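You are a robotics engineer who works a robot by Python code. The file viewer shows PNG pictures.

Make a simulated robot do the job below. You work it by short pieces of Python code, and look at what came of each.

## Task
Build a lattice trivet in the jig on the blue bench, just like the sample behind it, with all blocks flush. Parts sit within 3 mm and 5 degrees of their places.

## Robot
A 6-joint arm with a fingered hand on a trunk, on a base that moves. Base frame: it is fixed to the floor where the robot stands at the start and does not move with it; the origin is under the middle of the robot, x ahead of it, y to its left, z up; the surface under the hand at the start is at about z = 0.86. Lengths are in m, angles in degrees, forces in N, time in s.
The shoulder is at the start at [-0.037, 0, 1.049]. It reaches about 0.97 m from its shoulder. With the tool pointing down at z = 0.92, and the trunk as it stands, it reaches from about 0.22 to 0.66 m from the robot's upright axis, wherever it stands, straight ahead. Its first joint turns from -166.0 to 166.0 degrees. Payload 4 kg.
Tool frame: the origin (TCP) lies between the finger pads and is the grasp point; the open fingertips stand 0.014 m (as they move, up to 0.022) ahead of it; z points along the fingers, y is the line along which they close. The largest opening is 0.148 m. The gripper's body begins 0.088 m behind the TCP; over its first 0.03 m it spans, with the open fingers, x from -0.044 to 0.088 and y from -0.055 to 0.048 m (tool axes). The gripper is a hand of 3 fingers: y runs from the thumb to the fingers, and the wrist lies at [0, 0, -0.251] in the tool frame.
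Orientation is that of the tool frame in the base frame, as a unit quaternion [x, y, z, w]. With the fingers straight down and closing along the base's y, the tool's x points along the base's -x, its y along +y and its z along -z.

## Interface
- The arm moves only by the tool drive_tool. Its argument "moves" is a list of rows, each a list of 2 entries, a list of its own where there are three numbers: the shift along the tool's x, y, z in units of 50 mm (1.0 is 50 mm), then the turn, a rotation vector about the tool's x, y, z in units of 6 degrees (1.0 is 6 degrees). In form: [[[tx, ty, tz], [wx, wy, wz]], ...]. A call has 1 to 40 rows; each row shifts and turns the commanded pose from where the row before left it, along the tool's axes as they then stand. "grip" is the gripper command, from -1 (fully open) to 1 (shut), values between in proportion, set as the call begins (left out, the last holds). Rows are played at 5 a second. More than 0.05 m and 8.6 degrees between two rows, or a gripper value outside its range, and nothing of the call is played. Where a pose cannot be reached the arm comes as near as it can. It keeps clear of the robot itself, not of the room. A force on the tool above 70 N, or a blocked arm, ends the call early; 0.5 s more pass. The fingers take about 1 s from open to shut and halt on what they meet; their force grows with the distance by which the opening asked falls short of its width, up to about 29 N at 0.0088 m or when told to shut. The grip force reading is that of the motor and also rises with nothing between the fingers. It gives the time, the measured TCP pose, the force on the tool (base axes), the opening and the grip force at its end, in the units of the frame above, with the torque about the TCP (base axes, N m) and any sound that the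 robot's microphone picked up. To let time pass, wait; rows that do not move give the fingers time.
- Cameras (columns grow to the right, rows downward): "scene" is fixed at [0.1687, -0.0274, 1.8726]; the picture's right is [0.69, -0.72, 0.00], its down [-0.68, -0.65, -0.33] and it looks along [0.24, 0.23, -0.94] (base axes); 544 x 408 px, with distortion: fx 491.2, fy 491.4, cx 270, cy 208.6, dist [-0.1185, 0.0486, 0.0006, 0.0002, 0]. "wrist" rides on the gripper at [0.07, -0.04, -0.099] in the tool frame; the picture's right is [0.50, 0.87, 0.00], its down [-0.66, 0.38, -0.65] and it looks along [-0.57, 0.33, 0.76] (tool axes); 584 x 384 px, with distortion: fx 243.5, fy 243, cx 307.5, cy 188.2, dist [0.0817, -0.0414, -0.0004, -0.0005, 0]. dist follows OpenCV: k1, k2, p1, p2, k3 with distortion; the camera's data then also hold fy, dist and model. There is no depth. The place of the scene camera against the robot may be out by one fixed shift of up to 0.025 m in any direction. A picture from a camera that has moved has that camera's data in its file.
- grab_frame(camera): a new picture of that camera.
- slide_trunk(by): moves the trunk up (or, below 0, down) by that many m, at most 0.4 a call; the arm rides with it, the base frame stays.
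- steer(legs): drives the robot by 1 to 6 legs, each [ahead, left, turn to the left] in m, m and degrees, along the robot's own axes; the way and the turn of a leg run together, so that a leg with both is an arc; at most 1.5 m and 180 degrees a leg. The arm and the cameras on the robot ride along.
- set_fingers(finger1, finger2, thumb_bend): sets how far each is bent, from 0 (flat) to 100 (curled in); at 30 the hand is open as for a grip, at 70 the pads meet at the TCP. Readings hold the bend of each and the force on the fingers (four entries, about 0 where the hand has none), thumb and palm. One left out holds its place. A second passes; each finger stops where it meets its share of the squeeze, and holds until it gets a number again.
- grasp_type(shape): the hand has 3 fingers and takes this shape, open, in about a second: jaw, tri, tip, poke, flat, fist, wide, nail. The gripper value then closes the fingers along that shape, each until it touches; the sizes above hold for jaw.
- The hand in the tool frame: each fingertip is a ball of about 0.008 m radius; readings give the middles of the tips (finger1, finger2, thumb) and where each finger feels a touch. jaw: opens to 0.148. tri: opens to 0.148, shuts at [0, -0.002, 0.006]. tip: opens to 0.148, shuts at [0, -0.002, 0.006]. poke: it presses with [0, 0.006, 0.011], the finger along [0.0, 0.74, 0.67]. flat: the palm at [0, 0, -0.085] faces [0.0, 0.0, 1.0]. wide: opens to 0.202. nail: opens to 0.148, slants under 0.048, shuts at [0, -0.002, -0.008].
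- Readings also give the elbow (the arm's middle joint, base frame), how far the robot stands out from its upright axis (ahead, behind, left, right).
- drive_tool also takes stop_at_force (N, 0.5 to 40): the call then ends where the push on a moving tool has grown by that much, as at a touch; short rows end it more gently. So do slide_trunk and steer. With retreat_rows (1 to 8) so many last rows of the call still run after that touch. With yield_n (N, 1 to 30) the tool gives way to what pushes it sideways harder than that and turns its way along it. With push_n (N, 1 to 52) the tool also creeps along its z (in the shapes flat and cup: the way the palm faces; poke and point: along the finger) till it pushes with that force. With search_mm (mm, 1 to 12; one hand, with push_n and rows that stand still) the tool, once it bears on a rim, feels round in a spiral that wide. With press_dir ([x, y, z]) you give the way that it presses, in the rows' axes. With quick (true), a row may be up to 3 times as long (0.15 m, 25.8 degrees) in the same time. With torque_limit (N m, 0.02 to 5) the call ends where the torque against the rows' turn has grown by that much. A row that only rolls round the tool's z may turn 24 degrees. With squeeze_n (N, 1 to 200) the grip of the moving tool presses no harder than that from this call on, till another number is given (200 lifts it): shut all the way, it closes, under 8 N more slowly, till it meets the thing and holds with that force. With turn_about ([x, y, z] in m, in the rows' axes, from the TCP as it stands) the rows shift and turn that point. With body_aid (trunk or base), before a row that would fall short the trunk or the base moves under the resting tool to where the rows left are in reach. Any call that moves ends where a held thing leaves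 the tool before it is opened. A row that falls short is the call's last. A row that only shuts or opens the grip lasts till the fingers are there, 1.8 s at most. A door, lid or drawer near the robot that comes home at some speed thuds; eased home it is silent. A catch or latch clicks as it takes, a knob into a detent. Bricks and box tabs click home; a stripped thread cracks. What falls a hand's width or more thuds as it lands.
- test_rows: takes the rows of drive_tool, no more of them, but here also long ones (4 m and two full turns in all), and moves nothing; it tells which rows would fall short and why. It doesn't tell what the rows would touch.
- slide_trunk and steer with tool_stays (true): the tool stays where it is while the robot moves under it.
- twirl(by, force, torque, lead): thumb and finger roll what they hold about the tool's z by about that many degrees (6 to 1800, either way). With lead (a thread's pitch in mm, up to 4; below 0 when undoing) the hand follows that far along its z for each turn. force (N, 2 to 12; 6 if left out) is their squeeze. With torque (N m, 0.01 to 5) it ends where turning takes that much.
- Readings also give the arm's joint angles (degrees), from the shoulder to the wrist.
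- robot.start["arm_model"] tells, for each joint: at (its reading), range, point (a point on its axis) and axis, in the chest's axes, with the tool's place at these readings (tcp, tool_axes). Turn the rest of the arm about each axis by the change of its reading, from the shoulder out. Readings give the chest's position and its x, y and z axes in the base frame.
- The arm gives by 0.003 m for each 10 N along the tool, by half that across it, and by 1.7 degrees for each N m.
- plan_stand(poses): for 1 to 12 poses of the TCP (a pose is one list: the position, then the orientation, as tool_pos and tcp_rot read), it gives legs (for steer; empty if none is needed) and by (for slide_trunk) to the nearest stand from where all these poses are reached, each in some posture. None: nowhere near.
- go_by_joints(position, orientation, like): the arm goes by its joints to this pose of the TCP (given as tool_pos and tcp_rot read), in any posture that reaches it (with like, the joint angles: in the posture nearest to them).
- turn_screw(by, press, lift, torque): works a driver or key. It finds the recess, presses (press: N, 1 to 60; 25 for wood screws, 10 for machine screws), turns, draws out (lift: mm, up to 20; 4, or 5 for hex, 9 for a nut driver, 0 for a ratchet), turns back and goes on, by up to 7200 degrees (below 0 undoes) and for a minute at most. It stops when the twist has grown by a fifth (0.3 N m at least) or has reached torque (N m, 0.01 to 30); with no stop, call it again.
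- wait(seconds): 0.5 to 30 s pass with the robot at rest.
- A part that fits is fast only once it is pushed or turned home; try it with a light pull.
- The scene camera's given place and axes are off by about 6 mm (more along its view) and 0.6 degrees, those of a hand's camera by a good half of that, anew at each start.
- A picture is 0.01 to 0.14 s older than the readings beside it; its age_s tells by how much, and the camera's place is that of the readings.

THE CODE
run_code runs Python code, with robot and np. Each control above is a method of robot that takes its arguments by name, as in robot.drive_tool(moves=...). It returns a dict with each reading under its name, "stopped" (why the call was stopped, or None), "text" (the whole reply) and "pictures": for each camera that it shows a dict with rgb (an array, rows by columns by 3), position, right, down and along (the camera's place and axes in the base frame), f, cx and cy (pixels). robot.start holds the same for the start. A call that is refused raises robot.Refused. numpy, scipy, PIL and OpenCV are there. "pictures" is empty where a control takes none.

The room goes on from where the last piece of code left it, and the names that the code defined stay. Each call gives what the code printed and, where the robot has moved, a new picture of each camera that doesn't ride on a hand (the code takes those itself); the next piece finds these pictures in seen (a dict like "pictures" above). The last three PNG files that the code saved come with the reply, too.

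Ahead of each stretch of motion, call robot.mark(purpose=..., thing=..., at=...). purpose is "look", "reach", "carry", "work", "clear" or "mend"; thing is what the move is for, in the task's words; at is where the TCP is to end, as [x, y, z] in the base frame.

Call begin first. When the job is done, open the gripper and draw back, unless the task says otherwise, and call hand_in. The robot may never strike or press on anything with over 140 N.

Request:
begin()

```text
The code runs in /workdir/runs/start0.
clock: 0.0
tool_pos: [0.3125, 0.1485, 1.1194]
tcp_rot: [0.0, 1.0, 0.0, 0.0]
wrist_force: [0.0, -0.6, 0.2]
moment: [0.01, 0.01, -0.02]
gripper_width: 0.148
finger_force: 0.0
shape: jaw
bend: [30.0, 30.0, 30.0]
finger forces: [0.0, 0.0, 0.0, 0.0, 0.0, 0.0]
fingertips: [[0.0715, 0.0409, 0.006], [-0.071, 0.0413, 0.0064], [0.0009, -0.0816, 0.0066]]
joint angles: [-27.4, -9.7, 0.0, 105.4, -4.9, 75.2, -61.7]
elbow: [0.0061, -0.0134, 1.422]
trunk travel left (down, up): [-0.2, 0.117]
robot x, y, heading: [0.0004, 0.0035, -0.1]
stands out: [0.395, 0.309, 0.344, 0.26]
chest position: [-0.0661, 0.0009, 1.0533]
chest axes: [[0.9839, 0.0, -0.1789], [0.0, 1.0, 0.0], [0.1789, 0.0, 0.9839]]
at 0 s; pictures: scene
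```

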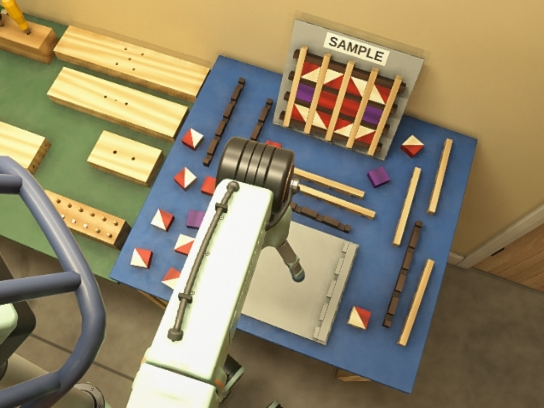

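```python
from PIL import Image
import cv2
print(robot.start.keys())
for k,v in robot.start.items():
    if k not in('pictures','text'): print(k,v)
def save(p,name,scale=1,crop=None):
    im=Image.fromarray(p['rgb'] if isinstance(p,dict) else p)
    if crop: im=im.crop(crop)
    if scale!=1: im=im.resize((int(im.width*scale),int(im.height*scale)),Image.LANCZOS)
    im.save(name)
r=robot.grab_frame(camera='scene'); S0=r['pictures']['scene']
print({k:v for k,v in S0.items() if k!='rgb'})
r=robot.grab_frame(camera='wrist'); W0=r['pictures']['wrist']
print({k:v for k,v in W0.items() if k!='rgb'})
save(S0,'s.png',3,(100,0,500,408)); save(W0,'w.png',2.5)
```

```text
dict_keys(['stopped', 'text', 'clock', 'tool_pos', 'tcp_rot', 'wrist_force', 'moment', 'gripper_width', 'finger_force', 'shape', 'bend', 'finger forces', 'fingertips', 'joint angles', 'elbow', 'trunk travel left (down, up)', 'robot x, y, heading', 'stands out', 'chest position', 'chest axes', 'pictures', 'arm_model'])
stopped None
clock 0.0
tool_pos [0.3125, 0.1485, 1.1194]
tcp_rot [0.0, 1.0, 0.0, 0.0]
wrist_force [0.0, -0.6, 0.2]
moment [0.01, 0.01, -0.02]
gripper_width 0.148
finger_force 0.0
shape jaw
bend [30.0, 30.0, 30.0]
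finger forces [0.0, 0.0, 0.0, 0.0, 0.0, 0.0]
fingertips [[0.0715, 0.0409, 0.006], [-0.071, 0.0413, 0.0064], [0.0009, -0.0816, 0.0066]]
joint angles [-27.4, -9.7, 0.0, 105.4, -4.9, 75.2, -61.7]
elbow [0.0061, -0.0134, 1.422]
trunk travel left (down, up) [-0.2, 0.117]
robot x, y, heading [0.0004, 0.0035, -0.1]
stands out [0.395, 0.309, 0.344, 0.26]
chest position [-0.0661, 0.0009, 1.0533]
chest axes [[0.9839, 0.0, -0.1789], [0.0, 1.0, 0.0], [0.1789, 0.0, 0.9839]]
arm_model {'at': [-27.38, -9.65, 0.0, 105.37, -4.88, 75.16, -61.75], 'range': [[-164.0, 164.0], [-84.0, 118.0], [0.0, 0.0], [2.0, 147.0], [-164.0, 164.0], [-115.0, 115.0], [-172.0, 172.0]], 'point': [[0.03, 0.0, -0.1675], [0.03, 0.0, 0.0], [0.0133, -0.0087, 0.1107], [0.0075, -0.0116, 0.3755], [0.1086, 0.0407, 0.4023], [0.3163, 0.1483, 0.3789], [0.3288, 0.1483, 0.31]], 'axis': [[0.0, 0.0, -1.0], [-0.4599, 0.888, 0.0], [0.0, 0.0, 0.0], [-0.4599, 0.888, 0.0], [0.8836, 0.4576, -0.0997], [-0.4657, 0.8809, -0.0847], [0.179, 0.0, -0.9839]], 'slides': [False, False, False, False, False, False, False], 'tcp': [0.3611, 0.1483, 0.1322], 'tool_axes': [[-0.9839, -0.0001, -0.179], [-0.0001, 1.0, 0.0], [0.179, 0.0, -0.9839]]}
{'position': array([ 0.1687, -0.0274,  1.8726]), 'right': array([ 0.6888, -0.725 ,  0.    ]), 'down': array([-0.6832, -0.6491, -0.3345]), 'along': array([ 0.2425,  0.2304, -0.9424]), 'f': 491.2, 'cx': 270.0, 'cy': 208.6, 'fy': 491.4, 'dist': array([-0.1185,  0.0486,  0.0006,  0.0002,  0.    ]), 'model': 'radial', 'age_s': 0.02}
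{'position': array([0.2413, 0.1076, 1.2202]), 'right': array([-0.4997,  0.8662,  0.0011]), 'down': array([0.6554, 0.3774, 0.6542]), 'along': array([ 0.5663,  0.3275, -0.7563]), 'f': 243.5, 'cx': 307.5, 'cy': 188.2, 'fy': 243.0, 'dist': array([ 0.0817, -0.0414, -0.0004, -0.0005,  0.    ]), 'model': 'radial', 'age_s': 0.018}
at 0 s; pictures: s.png, w.png
```

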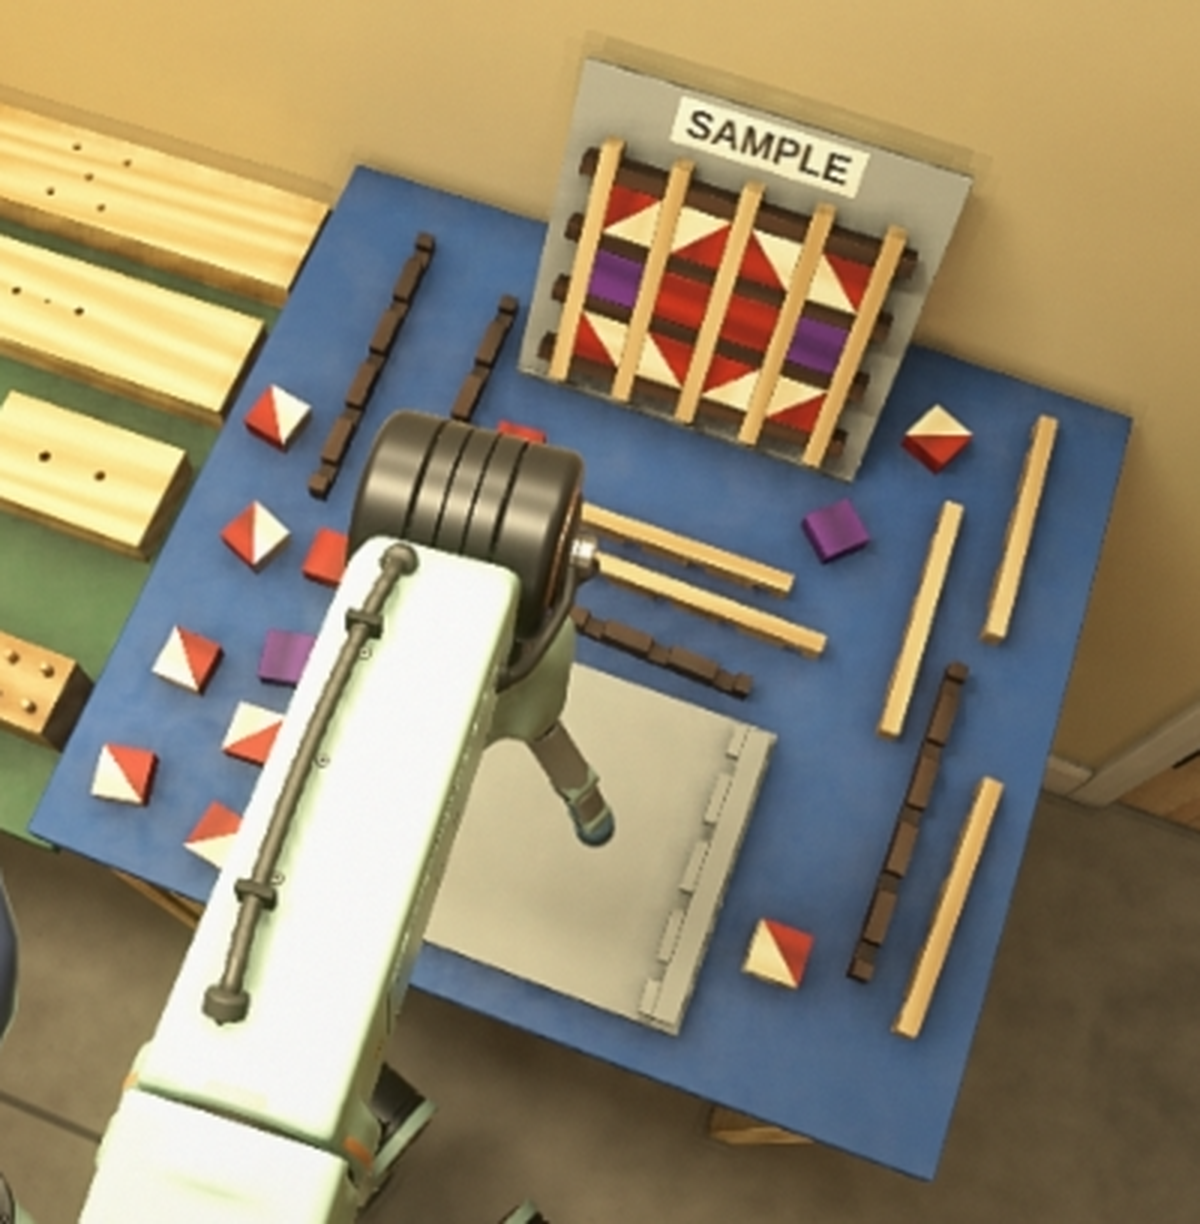

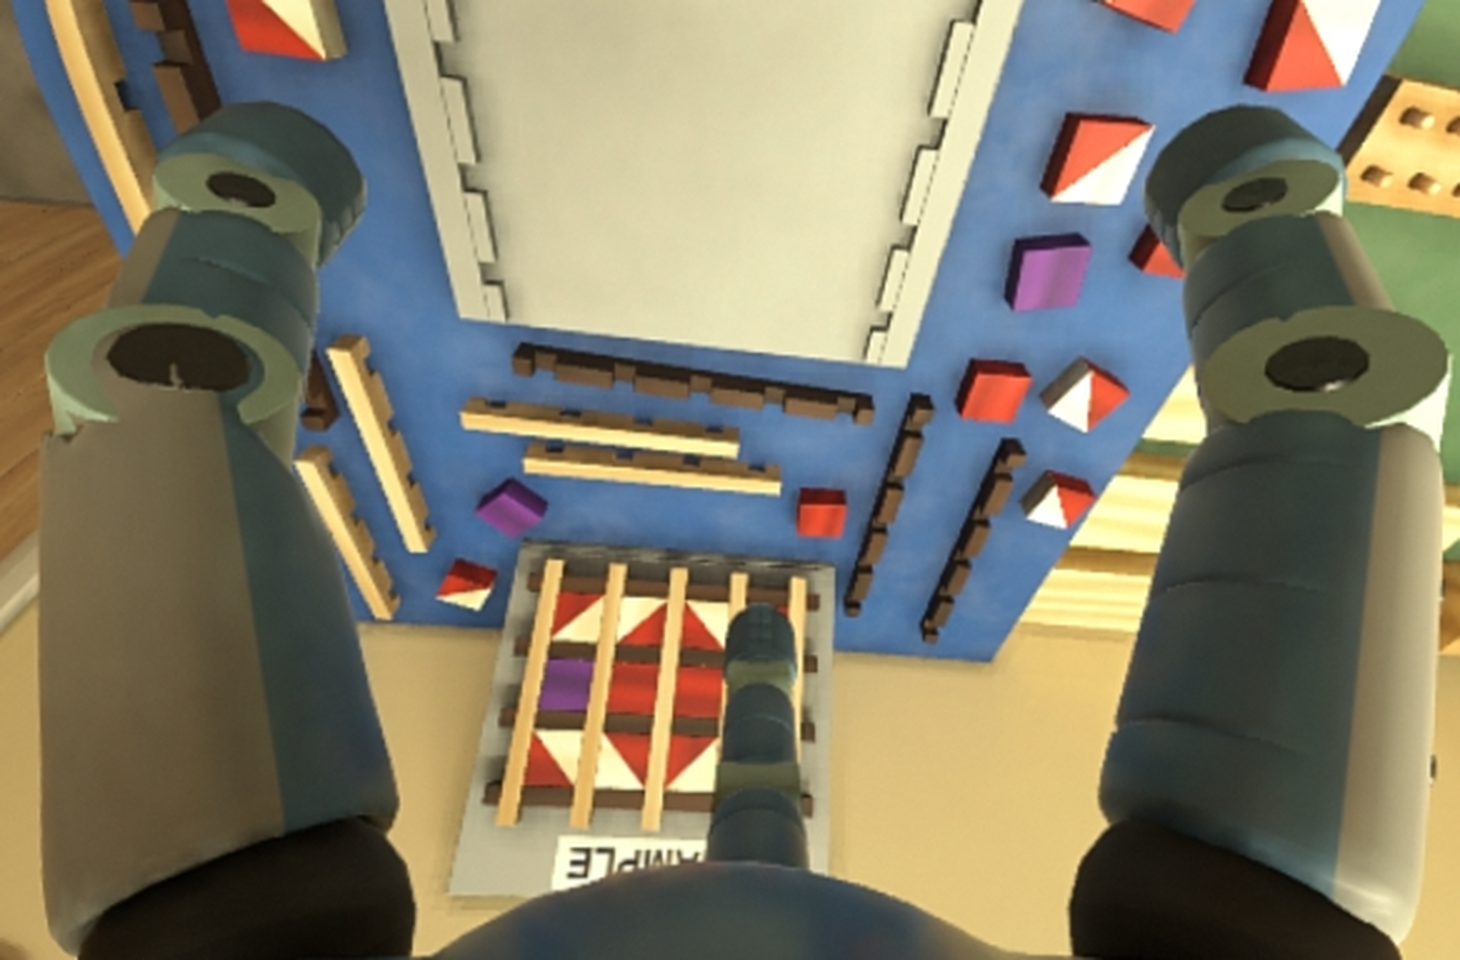

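```python
from scipy.spatial.transform import Rotation as Rot
from PIL import ImageDraw
def Kd(p):
    K=np.array([[p['f'],0,p['cx']],[0,p.get('fy',p['f']),p['cy']],[0,0,1.]]); return K,np.array(p['dist'],float)
def Rc(p): return np.array([p['right'],p['down'],p['along']],float)  # world->cam
def proj(p,X):
    X=np.atleast_2d(np.array(X,float)); c=(X-p['position'])@Rc(p).T
    K,d=Kd(p); x=c[:,0]/c[:,2]; y=c[:,1]/c[:,2]; r2=x*x+y*y
    k=1+d[0]*r2+d[1]*r2**2+d[4]*r2**3
    xd=x*k+2*d[2]*x*y+d[3]*(r2+2*x*x); yd=y*k+d[2]*(r2+2*y*y)+2*d[3]*x*y
    uv=np.stack([K[0,0]*xd+K[0,2],K[1,1]*yd+K[1,2]],1)
    uv[(c[:,2]<=0)|(r2>2.6)]=-1e4
    return uv
def ray(p,uv):
    K,d=Kd(p); uv=np.atleast_2d(np.array(uv,float))
    n=cv2.undistortPointsIter(uv[:,None,:],K,d,None,None,(3,50,1e-9))[:,0,:]
    v=np.c_[n,np.ones(len(n))]@Rc(p); return v/np.linalg.norm(v,axis=1)[:,None]
def hit(p,uv,z):
    v=ray(p,uv); t=(z-p['position'][2])/v[:,2]; return p['position']+v*t[:,None]
def ortho(p,z,c,ang,w,h,res=0.001,interp=cv2.INTER_CUBIC):
    # up in picture = direction ang (deg), centre c
    a=np.radians(ang); f=np.array([np.cos(a),np.sin(a)]); rt=np.array([np.sin(a),-np.cos(a)])
    W=int(round(w/res));H=int(round(h/res))
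    u,v=np.meshgrid((np.arange(W)-W/2)*res,(H/2-np.arange(H))*res)
    X=np.stack([c[0]+u*rt[0]+v*f[0],c[1]+u*rt[1]+v*f[1],np.full_like(u,z)],-1).reshape(-1,3)
    uv=proj(p,X).reshape(H,W,2).astype(np.float32)
    return cv2.remap(p['rgb'],uv[...,0],uv[...,1],interp)
def sp(x,y): return [100+(x+.5)/3-.5,(y+.5)/3-.5]
cor=hit(S0,[sp(358,167),sp(1132,419),sp(934,1179),sp(29,832)],0.86); print(cor)
for i in range(4):
    d=cor[(i+1)%4]-cor[i]; print(np.linalg.norm(d),np.degrees(np.arctan2(d[1],d[0])))
c=cor.mean(0);print(c)
save(ortho(S0,0.86,c,25,0.9,0.8,0.0007),'a.png')
save(ortho(W0,0.86,c,25,0.9,0.8,0.0007),'b.png')
```

```text
[[ 0.6358183   0.59205965  0.86      ]
 [ 0.89122926 -0.01429136  0.86      ]
 [ 0.3416758  -0.24683469  0.86      ]
 [ 0.08418723  0.36083878  0.86      ]]
0.6579485571885616 -67.15789672970908
0.5967289296375017 -157.0643677056546
0.6599753062264807 112.96375733908609
0.598130359049059 22.7414103202246
[0.48822765 0.17294309 0.86      ]
at 0 s; pictures: a.png, b.png
```

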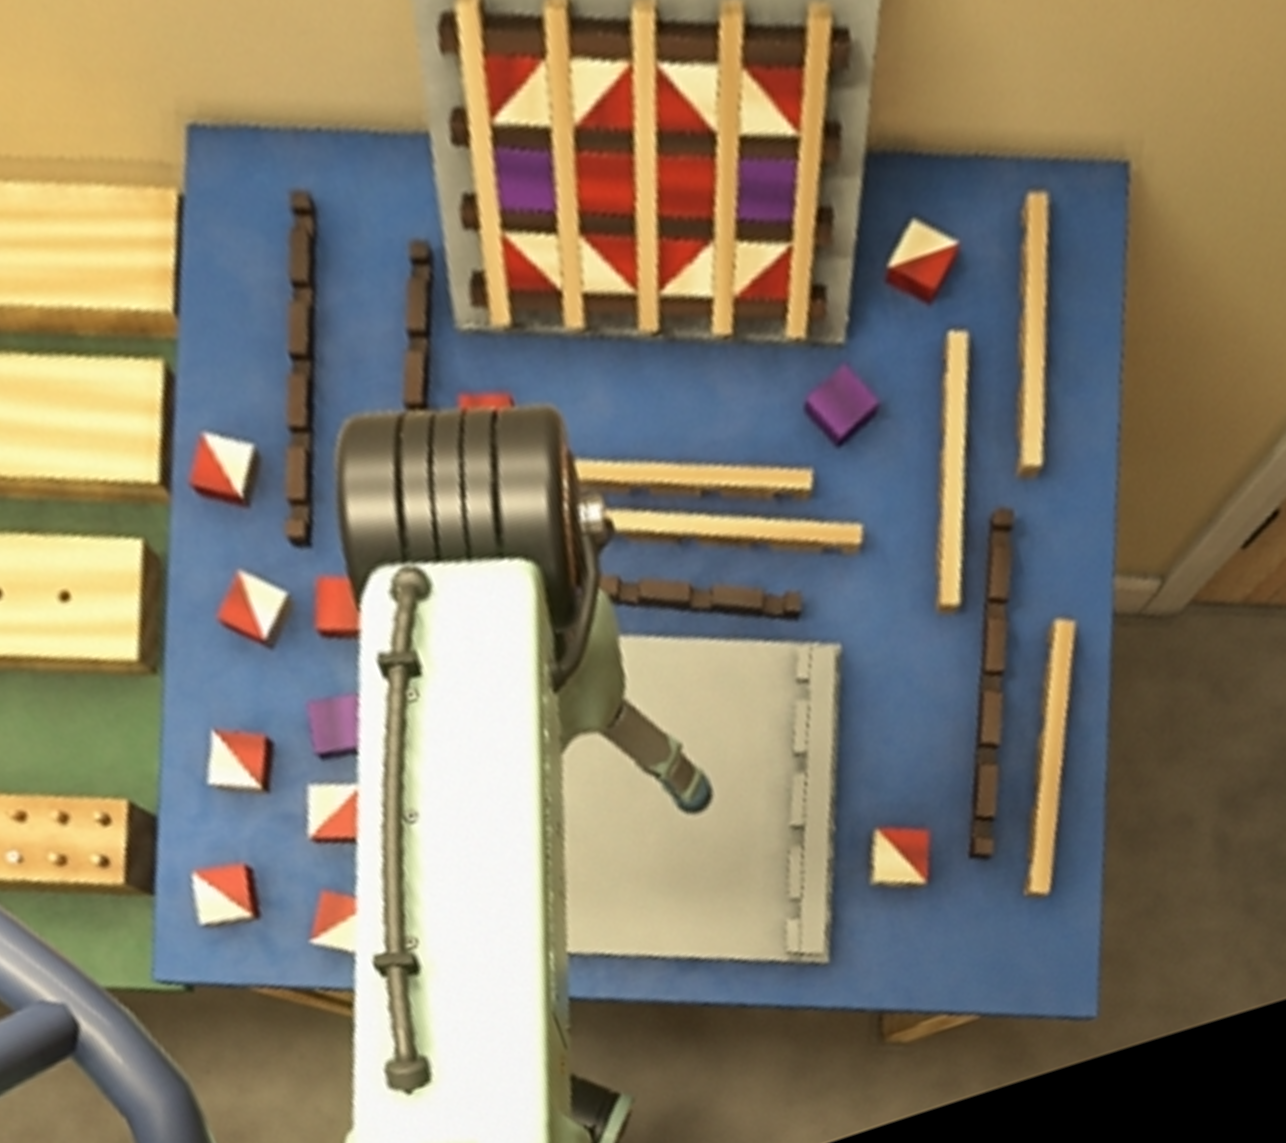

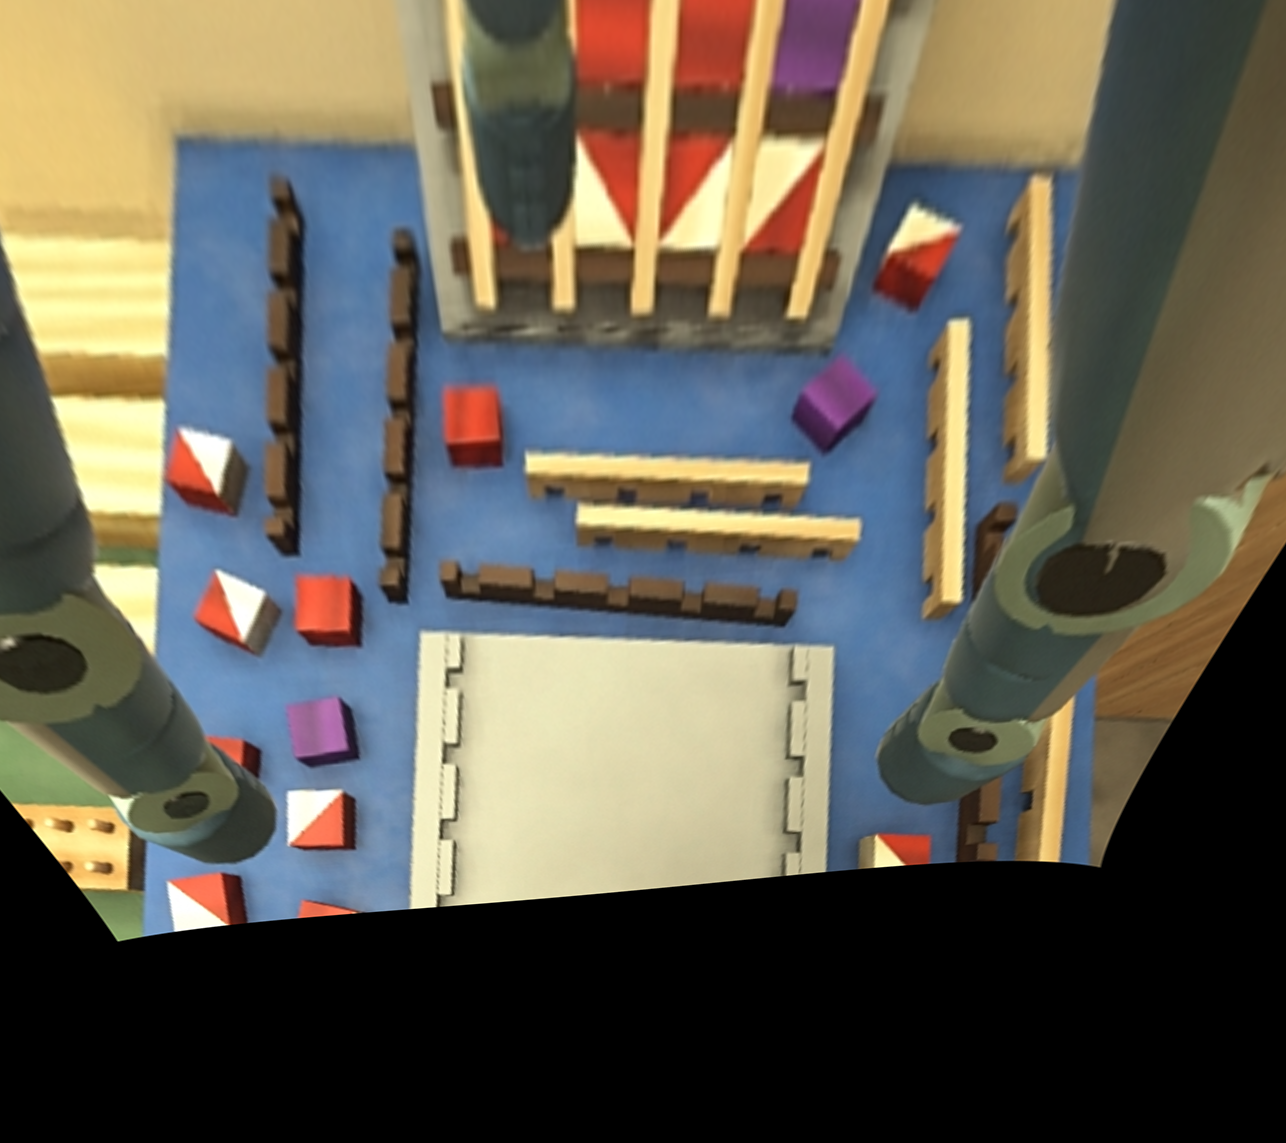

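```python
def avg(cam,n=6):
    ps=[robot.grab_frame(camera=cam)['pictures'][cam] for _ in range(n)]
    print(cam,np.std([p['rgb'].astype(float) for p in ps],axis=0).mean(),np.std([p['position'] for p in ps],axis=0))
    p=dict(ps[-1]); p['rgb']=np.mean([q['rgb'] for q in ps],axis=0).round().astype(np.uint8); return p
S0=avg('scene');W0=avg('wrist')
save(S0,'a.png',8,(265,10,435,170))
save(W0,'b.png',6,(170,110,440,265))
save(W0,'c.png',6,(340,0,584,215))
```

```text
scene 0.6629629990967987 [0.00000000e+00 3.46944695e-18 0.00000000e+00]
wrist 6.199178695854658 [0.00000000e+00 1.38777878e-17 0.00000000e+00]
at 0 s; pictures: a.png, b.png, c.png
```

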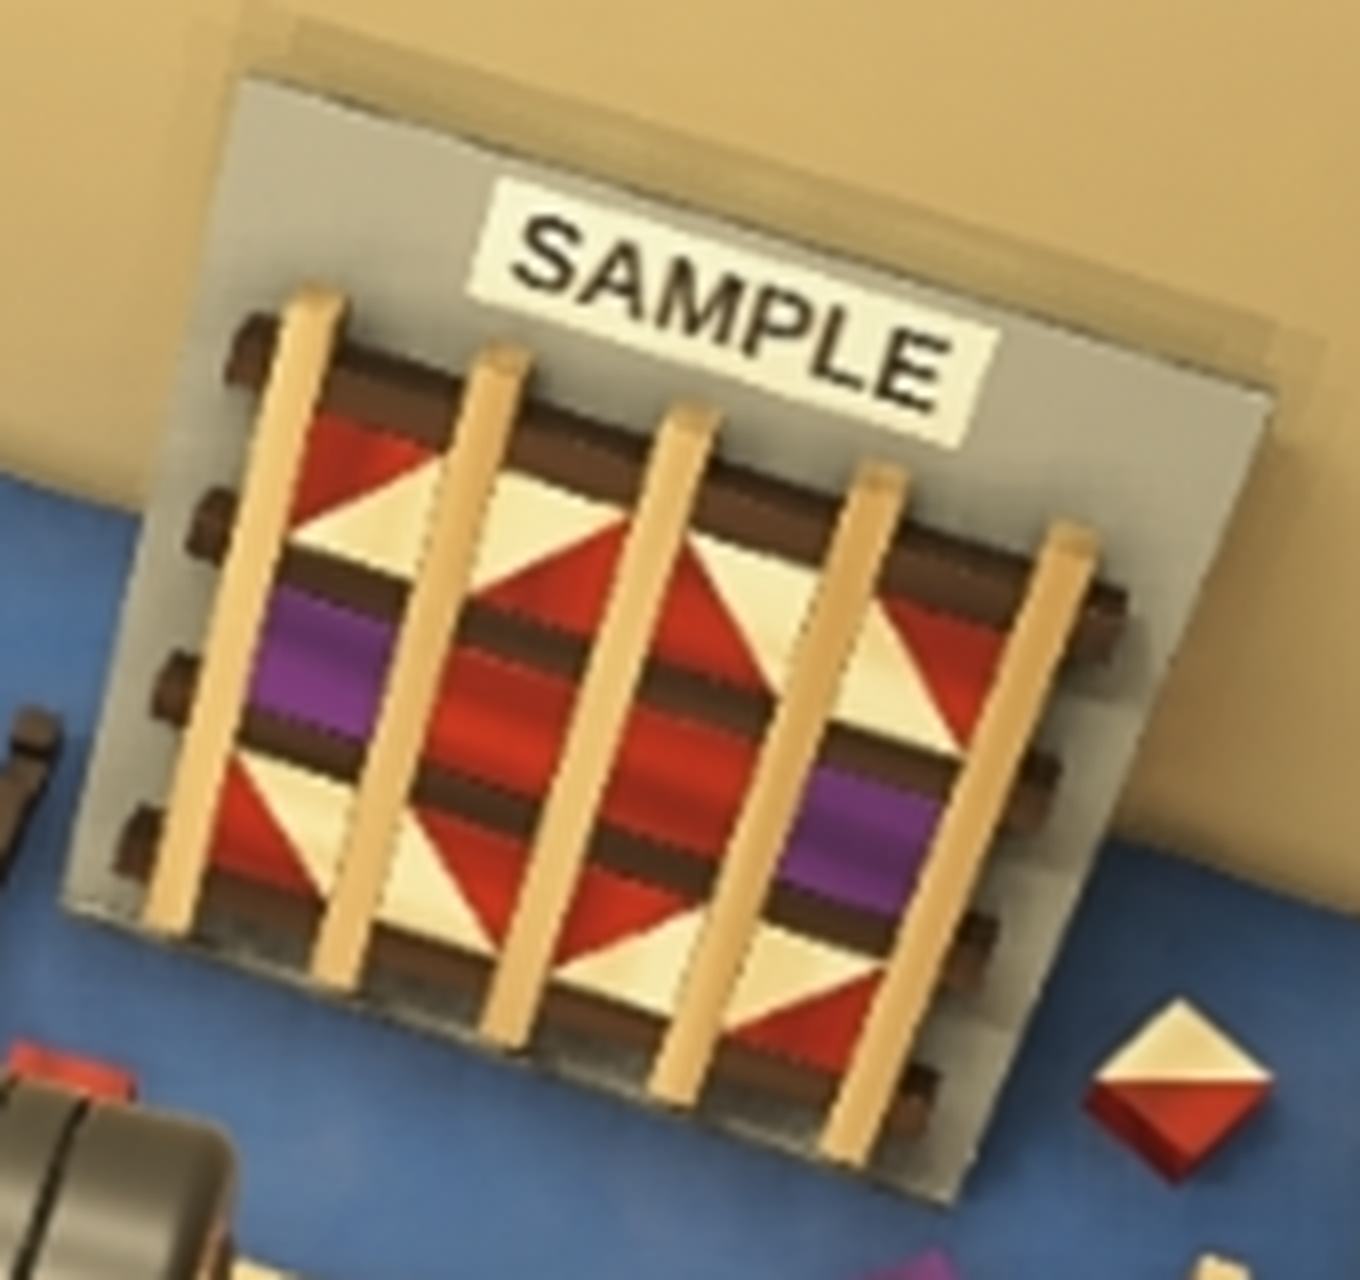

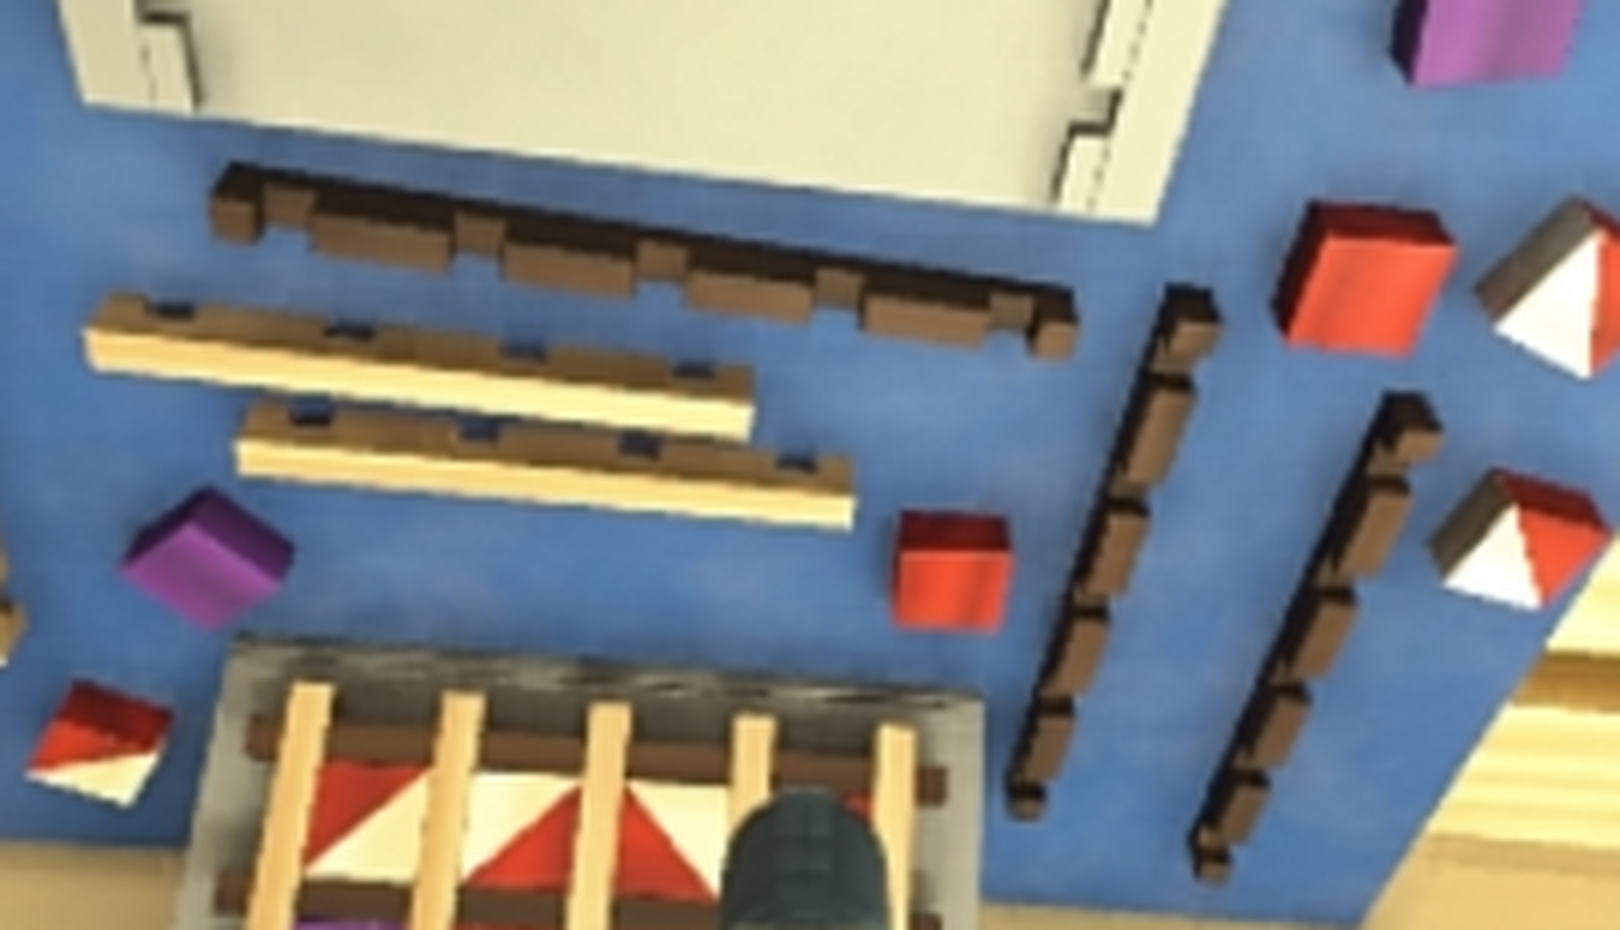

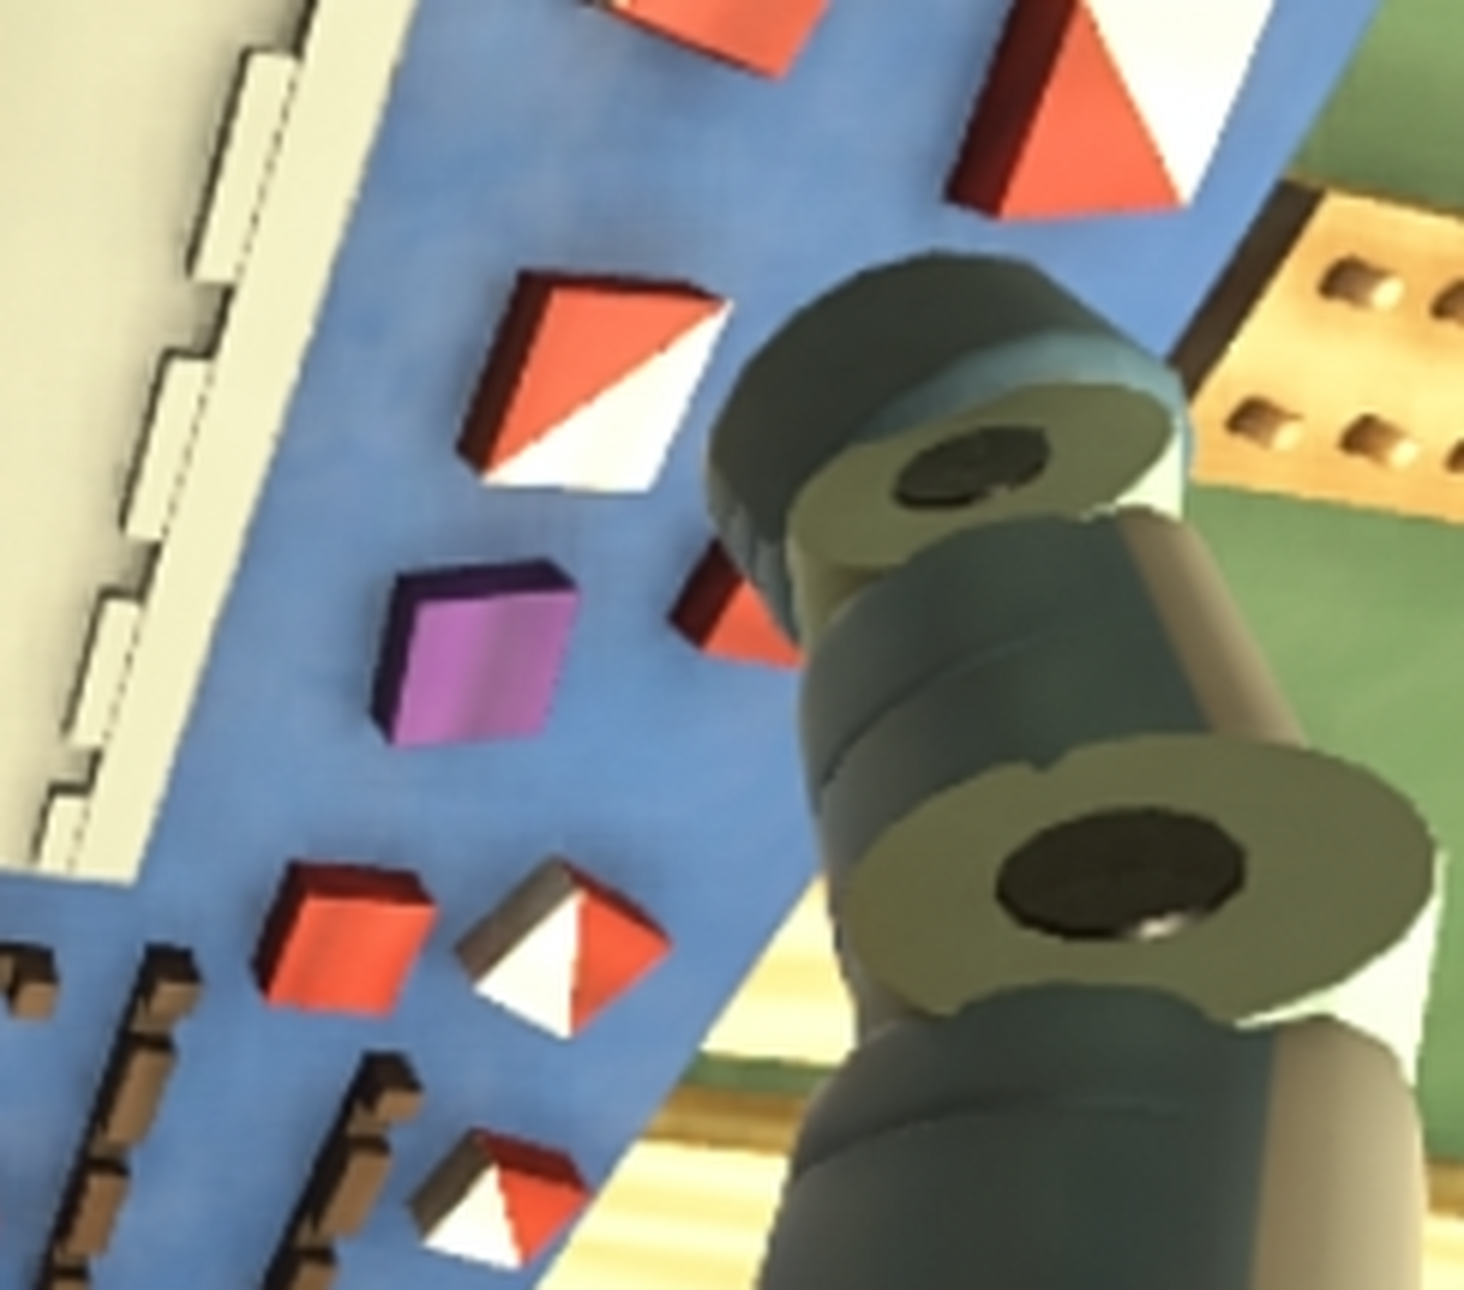

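```python
open('lib.py','w').write('''
import numpy as np, cv2
from scipy.spatial.transform import Rotation as Rot
from scipy.optimize import least_squares
from scipy.ndimage import map_coordinates, gaussian_filter
def prism(poly,y0,y1):
    # poly: ccw in (x,z); returns edges list (A,B,n1,n2)
    E=[];n=len(poly);poly=np.array(poly,float)
    N=[]
    for i in range(n):
        d=poly[(i+1)%n]-poly[i]; d=d/np.linalg.norm(d); N.append([d[1],0,-d[0]])
    for i in range(n):
        a=poly[i];b=poly[(i+1)%n]
        E.append(([a[0],y0,a[1]],[b[0],y0,b[1]],N[i],[0,-1,0]))
        E.append(([a[0],y1,a[1]],[b[0],y1,b[1]],N[i],[0,1,0]))
        E.append(([a[0],y0,a[1]],[a[0],y1,a[1]],N[i],N[i-1]))
    return E
def box(x0,x1,y0,y1,z0,z1): return prism([(x0,z0),(x1,z0),(x1,z1),(x0,z1)],y0,y1)
def model(kind,D):
    P=D['P']
    if kind=='dark':
        L,w,h,nw,nd=D['Ld'],D['wd'],D['hd'],D['nwd'],D['ndd']
        poly=[(-L/2,0),(L/2,0),(L/2,h)];B=[[-L/2,L/2,-w/2,w/2,0,h-nd]];x=L/2
        for k in (2,1,0,-1,-2):
            c=k*P; poly+=[(c+nw/2,h),(c+nw/2,h-nd),(c-nw/2,h-nd),(c-nw/2,h)]
            B.append([c+nw/2,x,-w/2,w/2,0,h]);x=c-nw/2
        poly.append((-L/2,h));B.append([-L/2,x,-w/2,w/2,0,h])
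        E=prism(poly,-w/2,w/2)
    elif kind=='light':
        L,w,h,nw,nd=D['Ll'],D['wl'],D['hl'],D['nwl'],D['ndl']
        poly=[(-L/2,0)];B=[[-L/2,L/2,-w/2,w/2,nd,h]];x=-L/2
        for k in (-1.5,-.5,.5,1.5):
            c=k*P; poly+=[(c-nw/2,0),(c-nw/2,nd),(c+nw/2,nd),(c+nw/2,0)]
            B.append([x,c-nw/2,-w/2,w/2,0,h]);x=c+nw/2
        poly+=[(L/2,0),(L/2,h),(-L/2,h)];B.append([x,L/2,-w/2,w/2,0,h])
        E=prism(poly,-w/2,w/2)
    elif kind in('block','half'):
        s,h=D['sb']/2,D['hb'];B=[[-s,s,-s,s,0,h]];E=box(*B[0])
        if kind=='half': E.append(([-s,s,h],[s,-s,h],[0,0,1],[0,0,1]))  # red corner at (+,+)
    elif kind=='jig':
        # z=0 table; plate top tp; rails top tr; teeth top tt
        a,b,tp,tr,tt,xi,xt,sw=D['ja'],D['jb'],D['tp'],D['tr'],D['tt'],D['xi'],D['xt'],D['sw']
        B=[[-a,a,-b,b,0,tp]];E=[];Z=[0,0,1]
        for s in(-1,1):
            B.append([min(s*xi,s*a),max(s*xi,s*a),-b,b,0,tr])
            E.append(([s*a,-b,tr],[s*a,b,tr],Z,[s,0,0]))
            E.append(([-xt,s*b,tp],[xt,s*b,tp],Z,[0,s,0]))
            E.append(([-a,s*b,0],[a,s*b,0],[0,0,-1],[0,s,0]))
            E.append(([s*a,-b,0],[s*a,b,0],[0,0,-1],[s,0,0]))
            for t in(-1,1): E.append(([s*xi,t*b,tr],[s*a,t*b,tr],Z,[0,t,0]))
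            ys=[-D['yt']]+[k*P+e*sw/2 for k in(-1.5,-.5,.5,1.5) for e in(-1,1)]+[D['yt']]
            for i in range(5):
                y0,y1=ys[2*i],ys[2*i+1]
                B.append([min(s*xi,s*xt),max(s*xi,s*xt),y0,y1,0,tt])
                for z,n in((tt,Z),(tp,[0,0,-1])):
                    E.append(([s*xt,y0,z],[s*xt,y1,z],n,[-s,0,0]))
                    if i>0:E.append(([s*xt,y0,z],[s*xi,y0,z],n,[0,-1,0]))
                    if i<4:E.append(([s*xt,y1,z],[s*xi,y1,z],n,[0,1,0]))
                if i<4:
                    E.append(([s*xi,y1,tr],[s*xi,ys[2*i+2],tr],Z,[-s,0,0]))
                    E.append(([s*xi,y1,tp],[s*xi,ys[2*i+2],tp],[0,0,-1],[-s,0,0]))
    return np.array(E,float),np.array(B,float)
def blocked(Pl,Cl,B,eps=0.0003):
    lo=B[:,[0,2,4]]+eps;hi=B[:,[1,3,5]]-eps
    d=Cl-Pl; d=np.where(np.abs(d)<1e-9,1e-9,d)
    t0=(lo[None]-Pl[:,None])/d[:,None];t1=(hi[None]-Pl[:,None])/d[:,None]
    tn=np.minimum(t0,t1).max(2);tf=np.maximum(t0,t1).min(2)
    return ((tn<tf)&(tf>0)&(tn<1)).any(1)
''')
exec(open('lib.py').read())
D=dict(P=0.052,Ld=0.246,wd=0.013,hd=0.016,nwd=0.0145,ndd=0.008,Ll=0.194,wl=0.013,hl=0.02,nwl=0.0145,ndl=0.008,sb=0.037,hb=0.016,
       ja=0.143,jb=0.11,tp=0.004,tr=0.012,tt=0.011,xi=0.125,xt=0.114,sw=0.015,yt=0.11,zt=0.86)
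def o2w(px,py,p,zt):
    a=np.radians(25);u=(px-643)*.0007;v=(571.5-py)*.0007
    X=np.array([c[0]+u*np.sin(a)+v*np.cos(a),c[1]-u*np.cos(a)+v*np.sin(a),0.86])
    return hit(p,proj(p,X),zt)[0]
def frombar(p,a,b,z):
    A=o2w(*a,p,z);B=o2w(*b,p,z);m=(A+B)/2;return [m[0],m[1],np.degrees(np.arctan2(*(B-A)[1::-1]))],np.linalg.norm(B-A)
O={}
def add(n,kind,xya): O[n]=dict(kind=kind,x=xya[0],y=xya[1],a=xya[2],dz=0.)
for n,k,p,a,b in [('d1','dark',W0,(441,571),(797,600)),('d2','dark',W0,(390,585),(403,230)),('d3','dark',W0,(276,535),(280,177)),('d4','dark',S0,(981,850),(1002,510)),
  ('l1','light',W0,(577,515),(860,530)),('l2','light',W0,(526,463),(808,473)),('l3','light',W0,(952,600),(960,320)),('l4','light',W0,(1037,460),(1043,175)),('l5','light',S0,(1039,892),(1065,621))]:
    q,L=frombar(p,a,b,0.878);add(n,k,q);print(n,np.round(q,3),L)
# blocks: white/any corner -> opposite (red) corner
for n,k,p,a,b in [('h1','half',W0,(231,436),(166,478)),('h2','half',W0,(265,593),(195,617)),('h3','half',S0,(208,784),(266,735)),('h4','half',W0,(289,790),(343,844)),
  ('h5','half',S0,(199,925),(246,865)),('h6','half',S0,(365,953),(318,892)),('h7','half',S0,(916,219),(933,293)),('h8','half',S0,(872,884),(929,829)),
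  ('r1','block',W0,(295,575),(350,632)),('r2','block',W0,(443,386),(499,443)),('p1','block',W0,(287,706),(350,750)),('p2','block',S0,(806,402),(879,402))]:
    q,L=frombar(p,a,b,0.877);q[2]-=45;add(n,k,q);print(n,np.round(q,3),L)
A=o2w(420,632,W0,0.872);B=o2w(834,647,W0,0.872);print(np.linalg.norm(A-B),np.degrees(np.arctan2(*(B-A)[1::-1])))
A2=o2w(840,646,S0,0.872);B2=o2w(829,961,S0,0.872);print(np.linalg.norm(A2-B2))
m=(A+B)/2+(B2-A2)/2; add('jig','jig',[m[0],m[1],-67.1]);print(m)
def pose(o,D):
    if 'R' in o: return o['R'],o['t']
    R=Rot.from_euler('z',o['a'],degrees=True)
    if 'rx' in o: R=R*Rot.from_euler('xy',[o['rx'],o['ry']],degrees=True)
    return R.as_matrix(),np.array([o['x'],o['y'],D['zt']+o['dz']])
def samples(p,O,D,names,step=3.):
    out=[];C=p['position'];Ms={k:model(k,D) for k in set(o['kind'] for o in O.values())}
    Ps={n:pose(o,D) for n,o in O.items()}
    H,W=p['rgb'].shape[:2]
    for n in names:
        E,B=Ms[O[n]['kind']];R,t=Ps[n];Cl=(C-t)@R
        ei=[];ts=[]
        uvA=proj(p,E[:,0]@R.T+t);uvB=proj(p,E[:,1]@R.T+t)
        for i,(a,b,n1,n2) in enumerate(E):
            v=Cl-(a+b)/2
            if max(v@n1,v@n2)<=0: continue
            L=np.linalg.norm(uvA[i]-uvB[i])
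            if L>2000: L=np.linalg.norm(a-b)/np.linalg.norm(v)*p['f']
            if L<4.5: continue
            k=max(1,int((L-4)/step)+1); k=min(k,60)
            tt=np.linspace(2.2/L,1-2.2/L,k) if k>1 else [0.5]
            ei+=[i]*k;ts+=list(tt)
        if not ei: continue
        ei=np.array(ei);ts=np.array(ts)
        Pl=E[ei,0]+(E[ei,1]-E[ei,0])*ts[:,None];Pw=Pl@R.T+t
        uv=proj(p,Pw);ok=(uv[:,0]>3)&(uv[:,0]<W-4)&(uv[:,1]>3)&(uv[:,1]<H-4)
        if not ok.any(): continue
        ei,ts,Pw,uv=ei[ok],ts[ok],Pw[ok],uv[ok];ok=np.ones(len(ei),bool)
        for m,o in O.items():
            R2,t2=Ps[m]
            if np.linalg.norm(t2-t)<0.35: ok&=~blocked((Pw-t2)@R2,(C-t2)@R2,Ms[o['kind']][1])
        if 'mask' in p: ok&=~p['mask'][uv[:,1].round().astype(int),uv[:,0].round().astype(int)]
        if not ok.any(): continue
        ei,ts,Pw,uv=ei[ok],ts[ok],Pw[ok],uv[ok]
        d=(E[ei,1]-E[ei,0]);d=d/np.linalg.norm(d,axis=1)[:,None]@R.T
        tg=proj(p,Pw+d*1e-4)-uv;tg/=np.linalg.norm(tg,axis=1)[:,None]
        out.append(dict(n=n,ei=ei,ts=ts,uv=uv,nr=np.c_[-tg[:,1],tg[:,0]]))
    return out
def overlay(p,O,D,name,scale=3,crop=None,names=None,step=1.5):
    H,W=p['rgb'].shape[:2];crop=crop or (0,0,W,H)
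    im=Image.fromarray(p['rgb']).crop(crop);im=im.resize((int(im.width*scale),int(im.height*scale)),Image.BICUBIC);dr=ImageDraw.Draw(im)
    for s in samples(p,O,D,names or list(O),step):
        for u,v in s['uv']:
            x=(u-crop[0]+.5)*scale-.5;y=(v-crop[1]+.5)*scale-.5;dr.ellipse([x-1,y-1,x+1,y+1],fill=(0,255,0))
    im.save(name)
overlay(W0,O,D,'a.png',3,(0,0,584,280));overlay(S0,O,D,'b.png',3.5,(100,50,490,400))
```

```text
d1 [  0.461   0.18  -69.664] 0.2375341930637269
d2 [ 0.505  0.364 22.902] 0.23624235254678247
d3 [ 0.503  0.45  24.359] 0.23810458701189685
d4 [ 0.516 -0.079 21.464] 0.234209838032379
l1 [  0.527   0.138 -68.042] 0.18845367127121954
l2 [  0.545   0.184 -67.04 ] 0.18764867083941758
l3 [6.3100e-01 1.2000e-02 2.3364e+01] 0.18624751990841726
l4 [7.4000e-01 2.0000e-03 2.3794e+01] 0.18953204594093467
l5 [ 0.486 -0.139 19.518] 0.18717991741541523
h1 [  0.421   0.471 102.857] 0.051623638979613716
h2 [ 0.34   0.41  88.915] 0.04936612379551379
h3 [  0.247   0.368 -69.81 ] 0.052259164405585465
h4 [   0.236    0.298 -154.996] 0.05094197035502881
h5 [  0.159   0.338 -58.075] 0.05245734125104529
h6 [ 0.176  0.256 17.616] 0.05299896974277773
h7 [ 7.62000e-01  8.60000e-02 -1.87062e+02] 0.05225547121687439
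h8 [  0.38   -0.074 -66.025] 0.0545172251907847
r1 [   0.367    0.355 -156.022] 0.05283859718072893
r2 [   0.523    0.318 -155.509] 0.05330159029176556
p1 [   0.291    0.322 -144.929] 0.051261818078798684
p2 [ 6.47000e-01  9.40000e-02 -1.09999e+02] 0.05024508028381028
0.28032982449727156 -67.08059067223105
0.21801491953734348
[0.33339387 0.11848981 0.872     ]
at 0 s; pictures: a.png, b.png
```

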